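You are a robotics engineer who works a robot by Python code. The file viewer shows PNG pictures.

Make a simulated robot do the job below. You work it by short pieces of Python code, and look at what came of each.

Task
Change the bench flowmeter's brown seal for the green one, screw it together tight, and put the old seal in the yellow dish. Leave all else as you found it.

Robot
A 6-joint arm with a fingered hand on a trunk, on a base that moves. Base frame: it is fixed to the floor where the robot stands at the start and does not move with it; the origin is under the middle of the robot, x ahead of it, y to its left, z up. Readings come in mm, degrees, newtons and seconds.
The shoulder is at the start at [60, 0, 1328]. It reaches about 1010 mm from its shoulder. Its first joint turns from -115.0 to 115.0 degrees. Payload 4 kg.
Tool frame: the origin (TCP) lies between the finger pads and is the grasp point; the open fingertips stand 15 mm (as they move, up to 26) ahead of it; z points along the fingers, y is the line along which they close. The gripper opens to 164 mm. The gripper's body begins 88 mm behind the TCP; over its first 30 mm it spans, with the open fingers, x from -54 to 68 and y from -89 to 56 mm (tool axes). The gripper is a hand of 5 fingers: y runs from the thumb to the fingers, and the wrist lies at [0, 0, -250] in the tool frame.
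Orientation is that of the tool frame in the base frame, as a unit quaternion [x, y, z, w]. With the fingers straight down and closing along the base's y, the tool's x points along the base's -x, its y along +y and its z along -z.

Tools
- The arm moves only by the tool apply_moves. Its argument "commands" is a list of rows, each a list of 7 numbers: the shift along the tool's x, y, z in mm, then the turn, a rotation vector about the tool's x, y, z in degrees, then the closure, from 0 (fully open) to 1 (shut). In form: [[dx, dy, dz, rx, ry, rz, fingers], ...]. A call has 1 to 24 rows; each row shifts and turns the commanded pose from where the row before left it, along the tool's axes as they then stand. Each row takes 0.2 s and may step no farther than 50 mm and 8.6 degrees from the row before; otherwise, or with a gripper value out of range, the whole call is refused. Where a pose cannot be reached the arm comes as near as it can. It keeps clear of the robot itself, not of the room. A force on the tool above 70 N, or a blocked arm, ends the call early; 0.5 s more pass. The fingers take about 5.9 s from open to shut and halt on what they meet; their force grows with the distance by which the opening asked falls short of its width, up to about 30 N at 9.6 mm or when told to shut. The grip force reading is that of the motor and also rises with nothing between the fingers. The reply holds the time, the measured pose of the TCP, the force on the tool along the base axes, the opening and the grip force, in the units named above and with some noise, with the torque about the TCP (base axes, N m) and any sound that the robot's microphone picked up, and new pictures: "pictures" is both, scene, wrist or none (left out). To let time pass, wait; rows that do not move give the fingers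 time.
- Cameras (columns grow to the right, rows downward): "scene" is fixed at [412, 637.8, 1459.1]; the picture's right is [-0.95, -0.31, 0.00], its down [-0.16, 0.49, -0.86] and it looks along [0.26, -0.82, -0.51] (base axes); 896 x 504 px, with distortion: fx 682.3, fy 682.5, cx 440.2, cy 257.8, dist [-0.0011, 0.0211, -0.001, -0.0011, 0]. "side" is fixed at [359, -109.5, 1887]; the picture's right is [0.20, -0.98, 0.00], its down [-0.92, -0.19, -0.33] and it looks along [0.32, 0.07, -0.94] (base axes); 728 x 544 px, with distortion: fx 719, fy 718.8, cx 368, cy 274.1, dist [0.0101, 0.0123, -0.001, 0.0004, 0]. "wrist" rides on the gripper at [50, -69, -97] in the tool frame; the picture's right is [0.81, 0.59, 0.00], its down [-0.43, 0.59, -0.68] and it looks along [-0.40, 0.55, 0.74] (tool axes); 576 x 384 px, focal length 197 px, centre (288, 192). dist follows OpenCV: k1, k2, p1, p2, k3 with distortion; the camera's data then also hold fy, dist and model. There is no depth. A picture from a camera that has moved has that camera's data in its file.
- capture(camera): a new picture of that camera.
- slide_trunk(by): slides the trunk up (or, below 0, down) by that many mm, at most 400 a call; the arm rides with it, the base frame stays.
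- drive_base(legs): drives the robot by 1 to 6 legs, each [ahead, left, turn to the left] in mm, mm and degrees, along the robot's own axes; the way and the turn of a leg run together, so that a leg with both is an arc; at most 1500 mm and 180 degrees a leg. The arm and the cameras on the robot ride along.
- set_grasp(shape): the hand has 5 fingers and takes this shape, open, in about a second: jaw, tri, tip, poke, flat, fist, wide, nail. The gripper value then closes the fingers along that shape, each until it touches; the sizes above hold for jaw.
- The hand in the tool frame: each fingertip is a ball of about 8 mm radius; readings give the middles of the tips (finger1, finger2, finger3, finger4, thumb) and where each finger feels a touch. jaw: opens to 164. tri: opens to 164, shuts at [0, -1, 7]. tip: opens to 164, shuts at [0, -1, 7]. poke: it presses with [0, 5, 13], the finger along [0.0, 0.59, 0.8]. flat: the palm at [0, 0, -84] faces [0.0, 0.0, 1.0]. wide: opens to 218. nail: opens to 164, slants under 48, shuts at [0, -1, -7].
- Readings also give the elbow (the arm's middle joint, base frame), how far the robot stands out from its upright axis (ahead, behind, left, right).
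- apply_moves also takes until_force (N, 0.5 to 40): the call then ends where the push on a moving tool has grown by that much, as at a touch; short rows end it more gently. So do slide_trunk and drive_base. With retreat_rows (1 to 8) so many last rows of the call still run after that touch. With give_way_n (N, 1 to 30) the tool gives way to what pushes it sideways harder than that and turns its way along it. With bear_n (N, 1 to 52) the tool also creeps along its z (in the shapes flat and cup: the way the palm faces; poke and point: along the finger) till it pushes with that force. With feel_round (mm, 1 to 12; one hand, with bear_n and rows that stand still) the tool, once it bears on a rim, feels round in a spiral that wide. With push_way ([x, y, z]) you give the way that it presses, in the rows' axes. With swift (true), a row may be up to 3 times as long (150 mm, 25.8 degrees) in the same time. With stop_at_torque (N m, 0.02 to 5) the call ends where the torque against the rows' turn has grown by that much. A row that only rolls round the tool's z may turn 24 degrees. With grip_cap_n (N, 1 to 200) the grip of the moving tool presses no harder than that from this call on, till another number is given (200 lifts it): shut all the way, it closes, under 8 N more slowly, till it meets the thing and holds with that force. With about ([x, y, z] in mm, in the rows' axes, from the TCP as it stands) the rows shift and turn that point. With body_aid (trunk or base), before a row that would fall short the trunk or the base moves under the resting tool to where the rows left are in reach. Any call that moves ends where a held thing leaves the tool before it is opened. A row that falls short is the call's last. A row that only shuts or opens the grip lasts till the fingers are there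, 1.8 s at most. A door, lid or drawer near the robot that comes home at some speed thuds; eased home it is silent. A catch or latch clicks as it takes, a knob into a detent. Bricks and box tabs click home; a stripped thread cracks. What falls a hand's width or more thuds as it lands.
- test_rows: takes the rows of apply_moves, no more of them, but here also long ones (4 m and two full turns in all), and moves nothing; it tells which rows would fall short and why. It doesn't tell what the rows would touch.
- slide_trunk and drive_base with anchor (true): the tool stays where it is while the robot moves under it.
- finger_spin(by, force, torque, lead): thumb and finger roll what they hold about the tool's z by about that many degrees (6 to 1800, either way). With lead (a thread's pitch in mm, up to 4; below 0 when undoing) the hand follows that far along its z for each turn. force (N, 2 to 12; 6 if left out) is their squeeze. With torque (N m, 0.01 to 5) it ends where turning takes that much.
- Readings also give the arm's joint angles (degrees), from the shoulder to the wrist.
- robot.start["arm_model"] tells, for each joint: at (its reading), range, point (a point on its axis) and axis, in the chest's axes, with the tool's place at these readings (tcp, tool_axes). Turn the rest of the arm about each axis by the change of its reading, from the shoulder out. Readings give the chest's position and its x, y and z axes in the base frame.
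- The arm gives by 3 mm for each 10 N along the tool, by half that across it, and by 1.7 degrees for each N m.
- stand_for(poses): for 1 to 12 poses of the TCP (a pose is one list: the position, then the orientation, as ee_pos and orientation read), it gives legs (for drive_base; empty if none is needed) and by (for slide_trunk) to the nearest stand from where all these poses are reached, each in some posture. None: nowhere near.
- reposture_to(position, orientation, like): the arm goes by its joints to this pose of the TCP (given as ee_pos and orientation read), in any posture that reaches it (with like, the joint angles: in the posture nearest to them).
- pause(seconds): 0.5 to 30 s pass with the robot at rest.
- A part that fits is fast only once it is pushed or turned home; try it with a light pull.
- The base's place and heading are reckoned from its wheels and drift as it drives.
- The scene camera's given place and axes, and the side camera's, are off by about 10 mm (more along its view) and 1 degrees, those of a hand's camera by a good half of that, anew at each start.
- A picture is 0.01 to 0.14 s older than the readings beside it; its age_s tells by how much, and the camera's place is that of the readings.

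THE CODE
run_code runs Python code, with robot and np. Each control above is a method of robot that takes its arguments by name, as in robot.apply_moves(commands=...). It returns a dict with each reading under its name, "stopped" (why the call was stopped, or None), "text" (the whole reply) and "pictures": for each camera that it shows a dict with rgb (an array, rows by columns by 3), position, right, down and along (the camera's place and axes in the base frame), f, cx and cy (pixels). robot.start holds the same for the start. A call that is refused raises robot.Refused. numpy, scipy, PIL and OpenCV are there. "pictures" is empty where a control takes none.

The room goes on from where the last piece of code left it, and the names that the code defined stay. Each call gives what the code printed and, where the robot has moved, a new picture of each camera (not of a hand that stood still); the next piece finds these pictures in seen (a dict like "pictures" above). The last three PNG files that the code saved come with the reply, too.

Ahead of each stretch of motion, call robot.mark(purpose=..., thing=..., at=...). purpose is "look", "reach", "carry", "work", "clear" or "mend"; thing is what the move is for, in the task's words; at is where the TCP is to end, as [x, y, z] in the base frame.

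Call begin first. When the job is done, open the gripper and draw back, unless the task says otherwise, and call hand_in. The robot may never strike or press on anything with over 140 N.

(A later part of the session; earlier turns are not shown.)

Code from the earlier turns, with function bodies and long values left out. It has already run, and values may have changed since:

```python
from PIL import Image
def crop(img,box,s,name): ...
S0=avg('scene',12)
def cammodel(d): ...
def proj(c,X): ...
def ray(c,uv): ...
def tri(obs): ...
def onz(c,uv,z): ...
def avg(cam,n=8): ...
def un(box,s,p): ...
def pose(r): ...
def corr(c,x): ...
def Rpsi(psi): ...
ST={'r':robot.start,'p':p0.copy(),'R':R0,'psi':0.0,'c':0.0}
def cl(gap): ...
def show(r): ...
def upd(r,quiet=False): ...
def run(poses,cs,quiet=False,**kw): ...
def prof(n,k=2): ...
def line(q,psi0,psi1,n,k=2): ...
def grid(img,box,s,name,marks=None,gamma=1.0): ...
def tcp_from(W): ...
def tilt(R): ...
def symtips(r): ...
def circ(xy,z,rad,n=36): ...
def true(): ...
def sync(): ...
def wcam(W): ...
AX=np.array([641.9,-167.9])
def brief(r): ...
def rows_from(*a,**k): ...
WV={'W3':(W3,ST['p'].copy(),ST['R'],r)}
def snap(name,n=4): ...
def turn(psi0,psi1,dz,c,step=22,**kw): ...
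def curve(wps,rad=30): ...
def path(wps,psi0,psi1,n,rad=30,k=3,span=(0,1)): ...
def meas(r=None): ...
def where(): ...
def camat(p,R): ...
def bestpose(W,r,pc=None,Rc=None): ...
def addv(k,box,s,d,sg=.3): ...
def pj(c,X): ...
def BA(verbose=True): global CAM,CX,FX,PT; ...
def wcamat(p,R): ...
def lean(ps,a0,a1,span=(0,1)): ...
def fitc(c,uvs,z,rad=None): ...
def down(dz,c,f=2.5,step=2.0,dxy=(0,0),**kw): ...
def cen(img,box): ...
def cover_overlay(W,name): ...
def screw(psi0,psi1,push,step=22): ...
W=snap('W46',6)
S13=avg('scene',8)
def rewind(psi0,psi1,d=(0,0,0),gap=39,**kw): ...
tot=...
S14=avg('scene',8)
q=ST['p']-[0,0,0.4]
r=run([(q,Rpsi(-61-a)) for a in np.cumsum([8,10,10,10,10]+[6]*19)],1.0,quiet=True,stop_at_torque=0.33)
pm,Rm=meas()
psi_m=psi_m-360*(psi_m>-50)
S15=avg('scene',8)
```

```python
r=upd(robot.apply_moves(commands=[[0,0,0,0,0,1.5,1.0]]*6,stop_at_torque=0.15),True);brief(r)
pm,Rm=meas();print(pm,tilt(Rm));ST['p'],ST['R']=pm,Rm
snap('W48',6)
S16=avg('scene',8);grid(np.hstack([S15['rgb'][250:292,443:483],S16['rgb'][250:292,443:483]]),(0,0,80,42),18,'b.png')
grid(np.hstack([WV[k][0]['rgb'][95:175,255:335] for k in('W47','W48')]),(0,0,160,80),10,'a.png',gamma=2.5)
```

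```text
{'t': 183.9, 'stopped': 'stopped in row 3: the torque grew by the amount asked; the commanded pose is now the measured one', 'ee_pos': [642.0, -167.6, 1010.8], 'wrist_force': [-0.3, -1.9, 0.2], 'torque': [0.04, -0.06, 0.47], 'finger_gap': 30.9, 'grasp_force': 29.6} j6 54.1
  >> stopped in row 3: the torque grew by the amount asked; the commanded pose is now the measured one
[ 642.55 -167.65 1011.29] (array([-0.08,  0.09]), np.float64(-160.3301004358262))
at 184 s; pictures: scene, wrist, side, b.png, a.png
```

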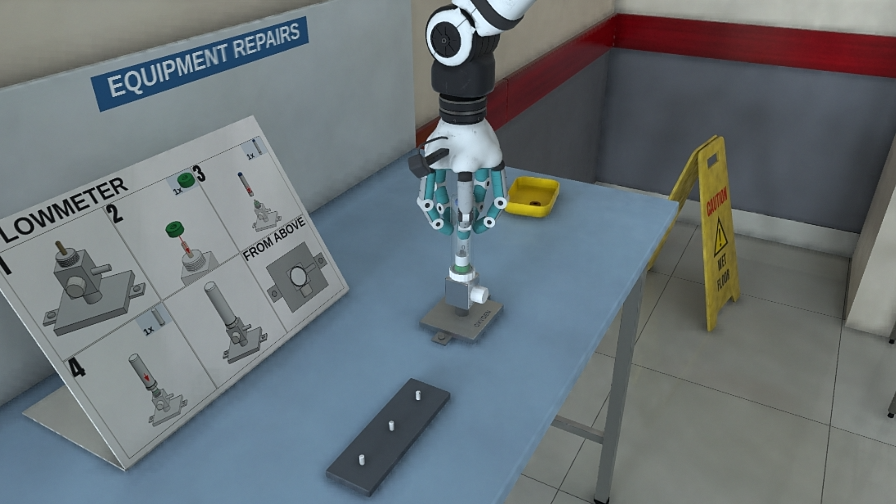

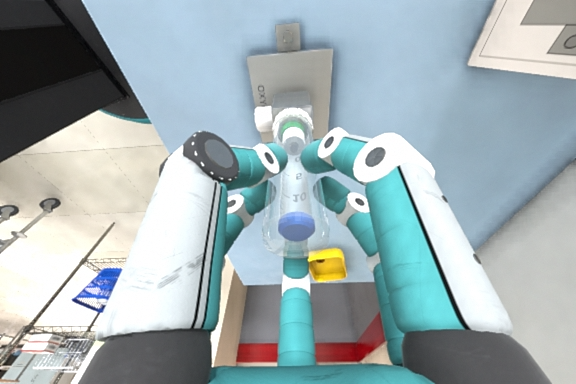

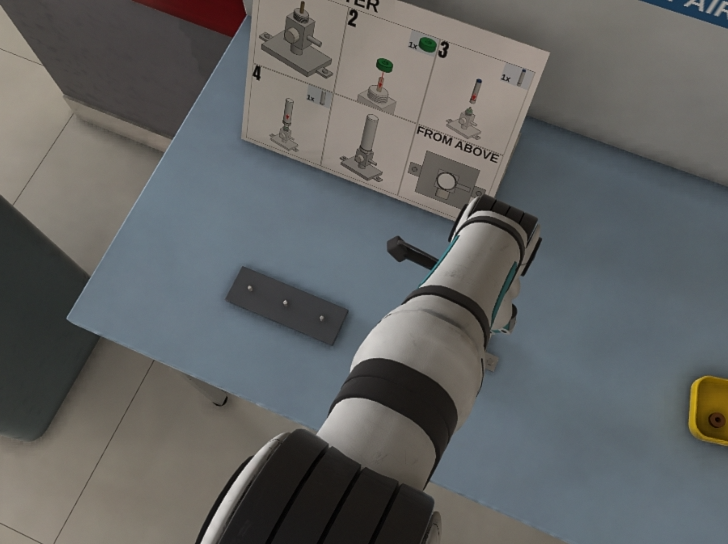

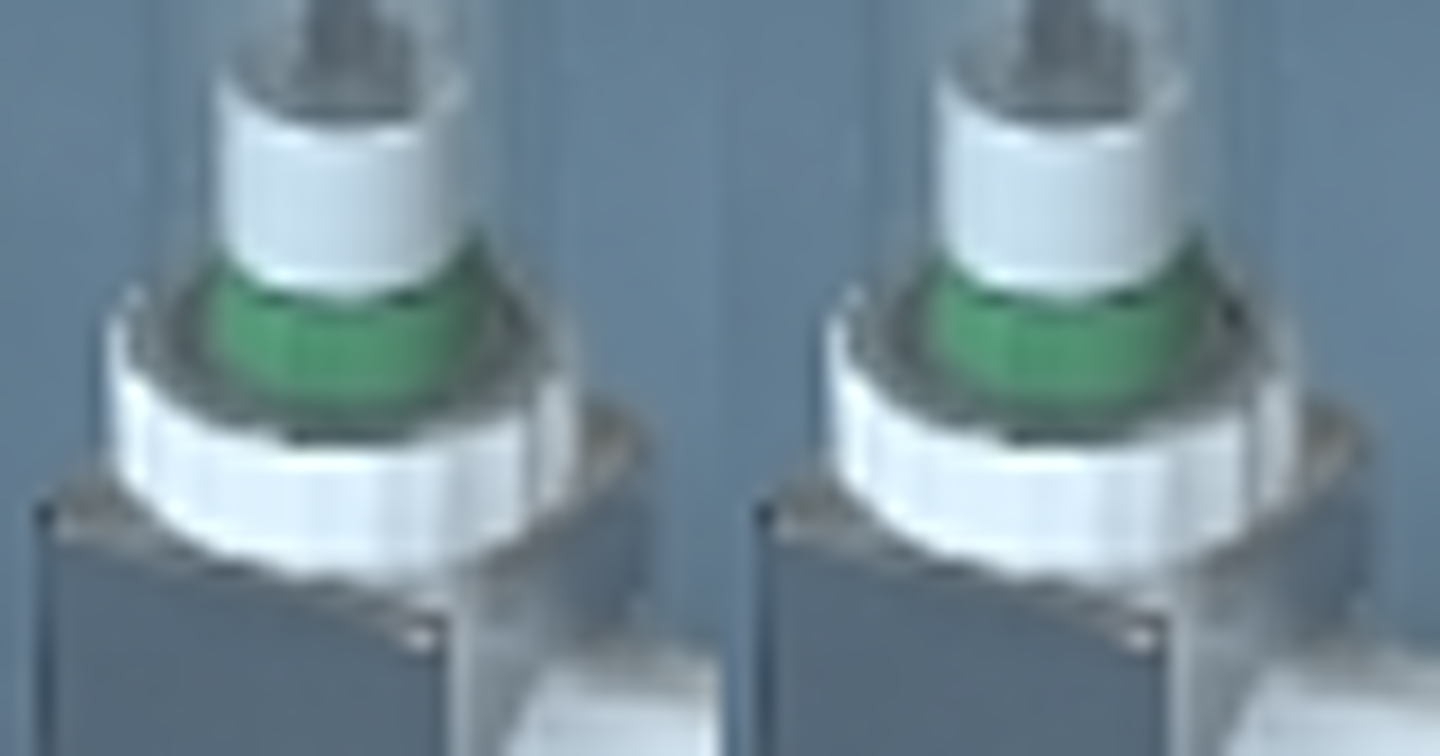

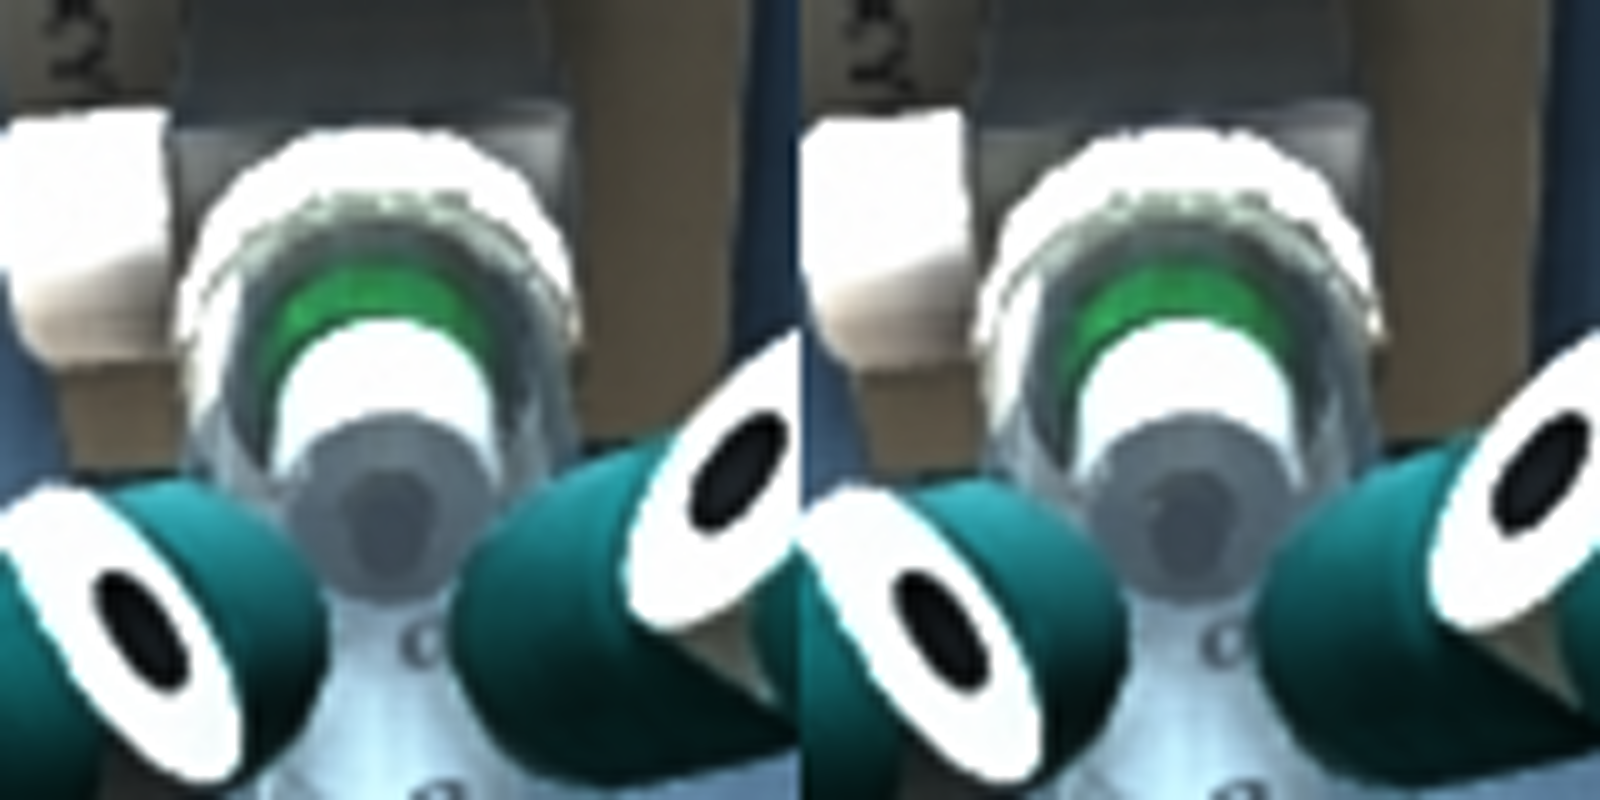

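```python
p=ST['p'].copy()
robot.mark(purpose='clear',thing="flowmeter's clear cover",at=[480,-260,1150])
r=run([(p,ST['R'])],cl(48),quiet=True,grip_cap_n=200)
r=run(path([[*p[:2],1125],[480,-260,1150]],-160.3,-160.3,15,rad=45),0.0);
SF=avg('scene',10);DF=avg('side',8)
grid(np.hstack([S0['rgb'][170:350,410:570],SF['rgb'][170:350,410:570]]),(0,0,320,180),5,'a.png')
grid(np.hstack([S0['rgb'][185:292,443:483],SF['rgb'][185:292,443:483]]),(0,0,80,107),10,'b.png')
g=S0['rgb'][300:].mean()/SF['rgb'][300:].mean()
Image.fromarray(np.clip(np.abs(SF['rgb']*g-S0['rgb'])*4,0,255).astype(np.uint8)).save('c.png')
```

```text
t: 189.3
ee_pos: [477.6, -258.6, 1147.7]
orientation: [0.987, 0.163, -0.002, -0.001]
wrist_force: [0.1, 0.0, -0.7]
torque: [-0.01, 0.0, 0.01]
finger_gap: 163.0
grasp_force: 0.0
shape: jaw
fingertips: [[84.7, -28.0, 7.1], [53.0, 72.6, 6.3], [-52.7, 72.8, 6.7], [-85.4, -28.3, 5.7], [-0.3, -90.6, 6.4]]
joint angles: [31.8, 21.6, 0.0, 110.7, 0.0, 47.9, 39.4]
elbow: [201.2, -86.2, 1640.9]
joints allow a turn about the tool's z of: [130.0, -210.0]
trunk travel left (down, up): [-856.0, 134.0]
robot x, y, heading: [0.3, 1.4, 0.1]
stands out: [564.0, 308.0, 308.0, 355.0]
chest position: [2.6, 0.5, 1328.1]
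chest axes: [[1.0, 0.0, -0.0011], [0.0, 1.0, 0.0001], [0.0011, -0.0001, 1.0]]
at 189 s; pictures: scene, wrist, side, a.png, b.png, c.png
```

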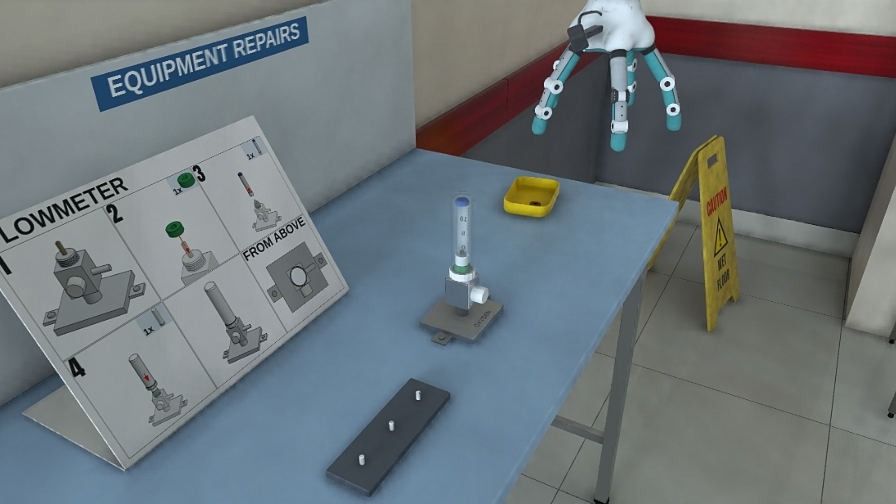

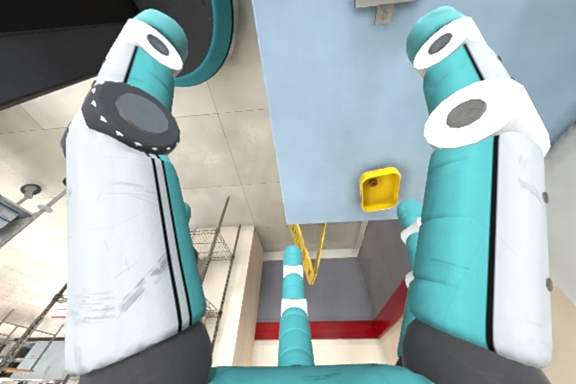

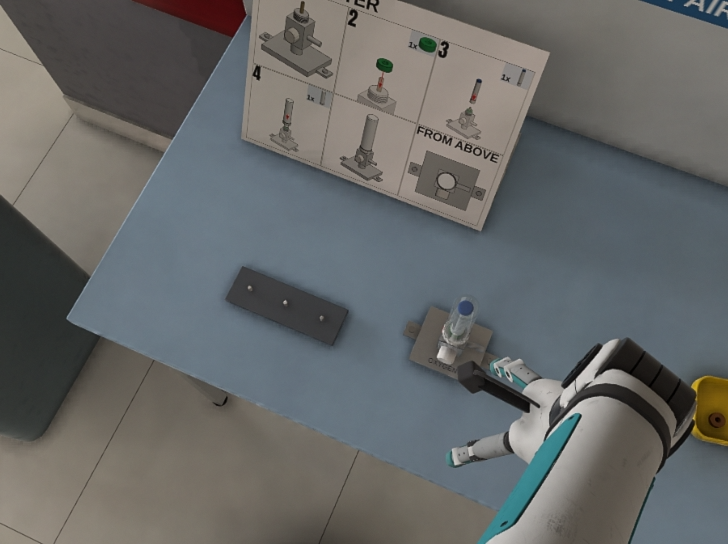

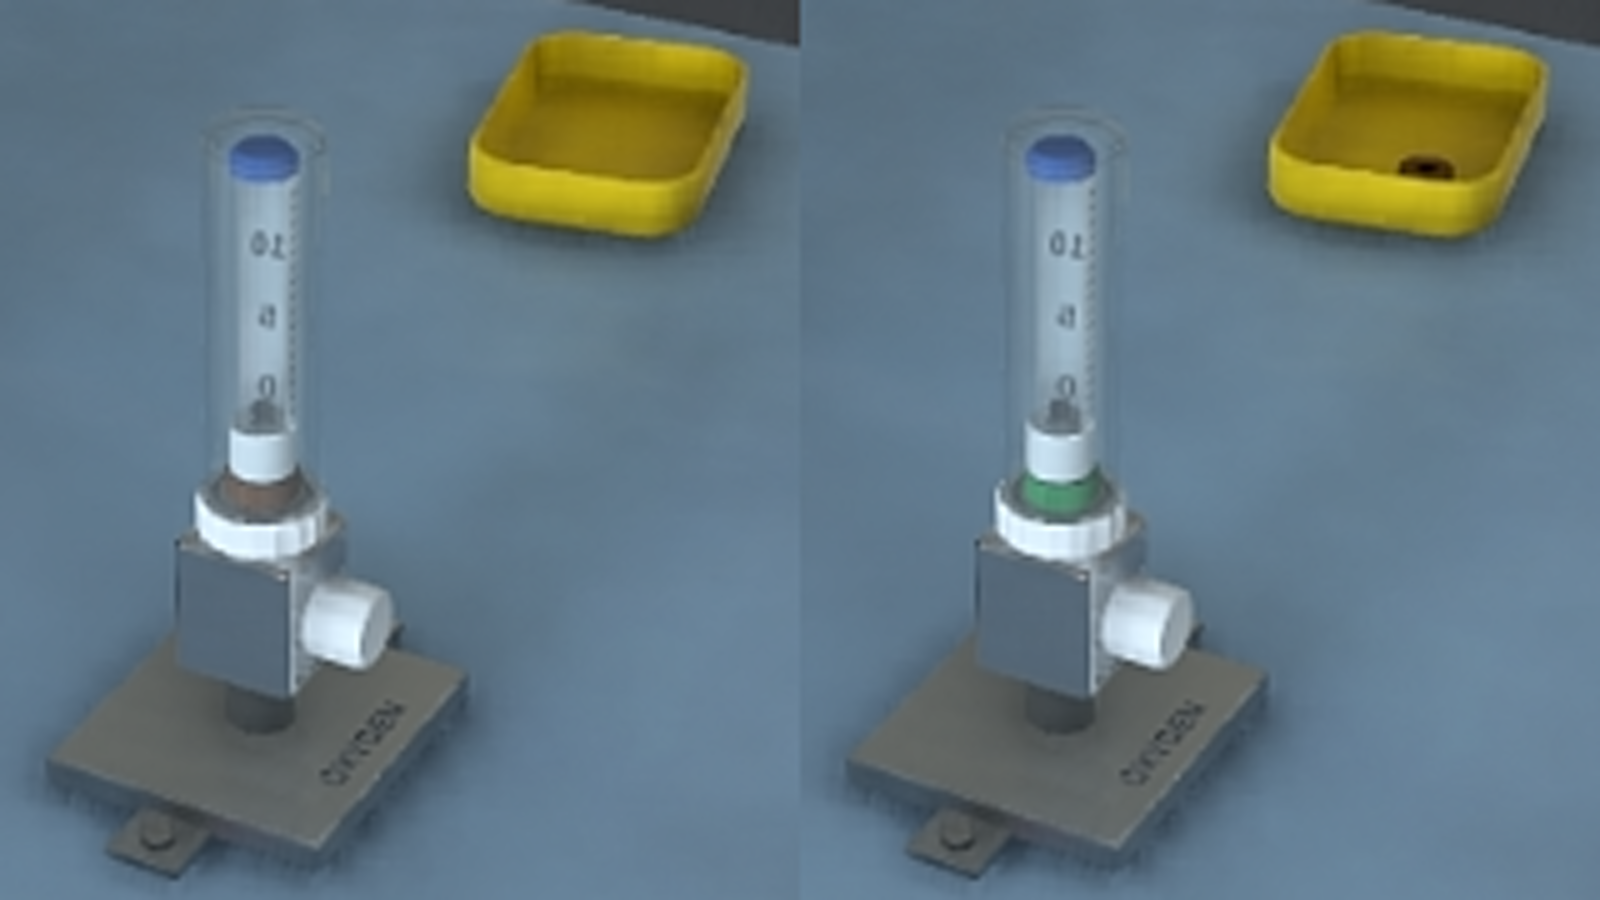

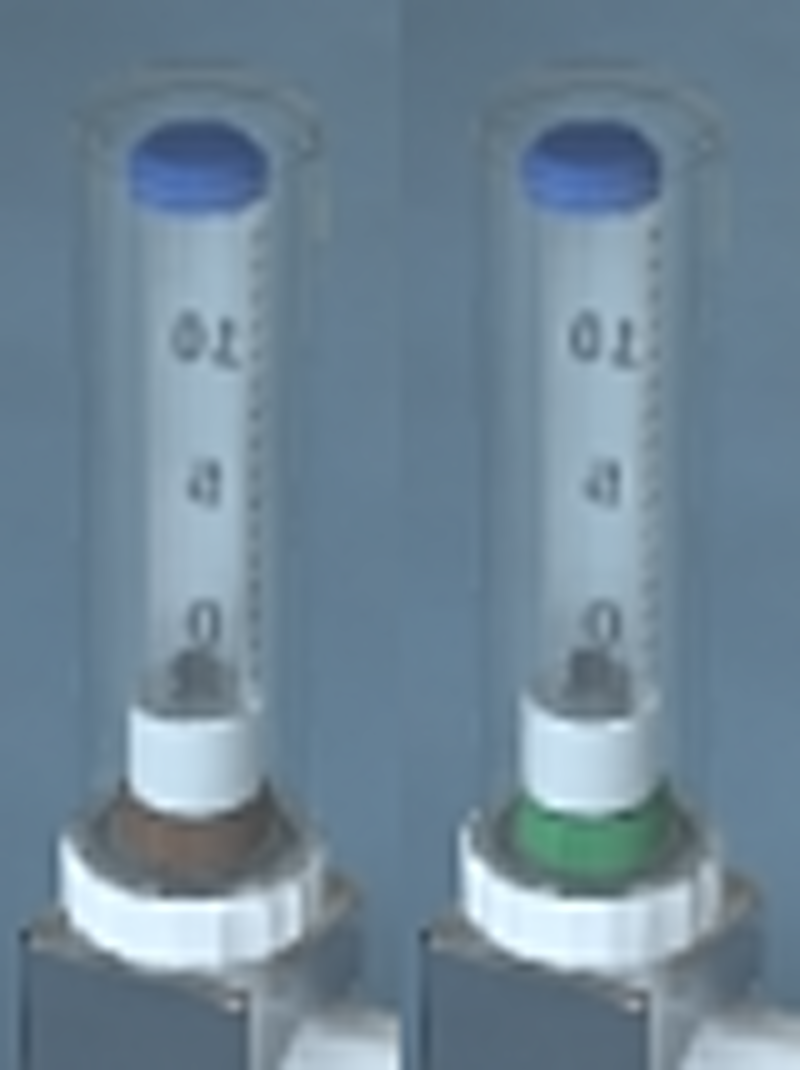

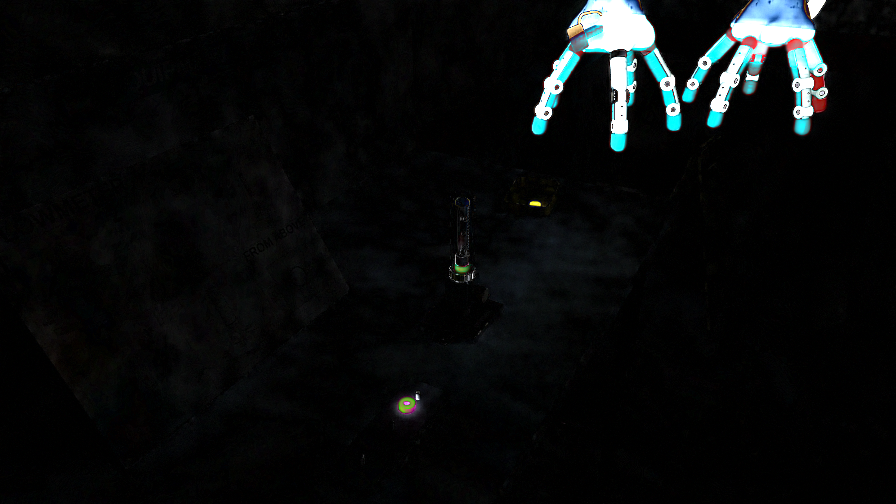

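Request:
hand_in()

```text
Handed in.
```

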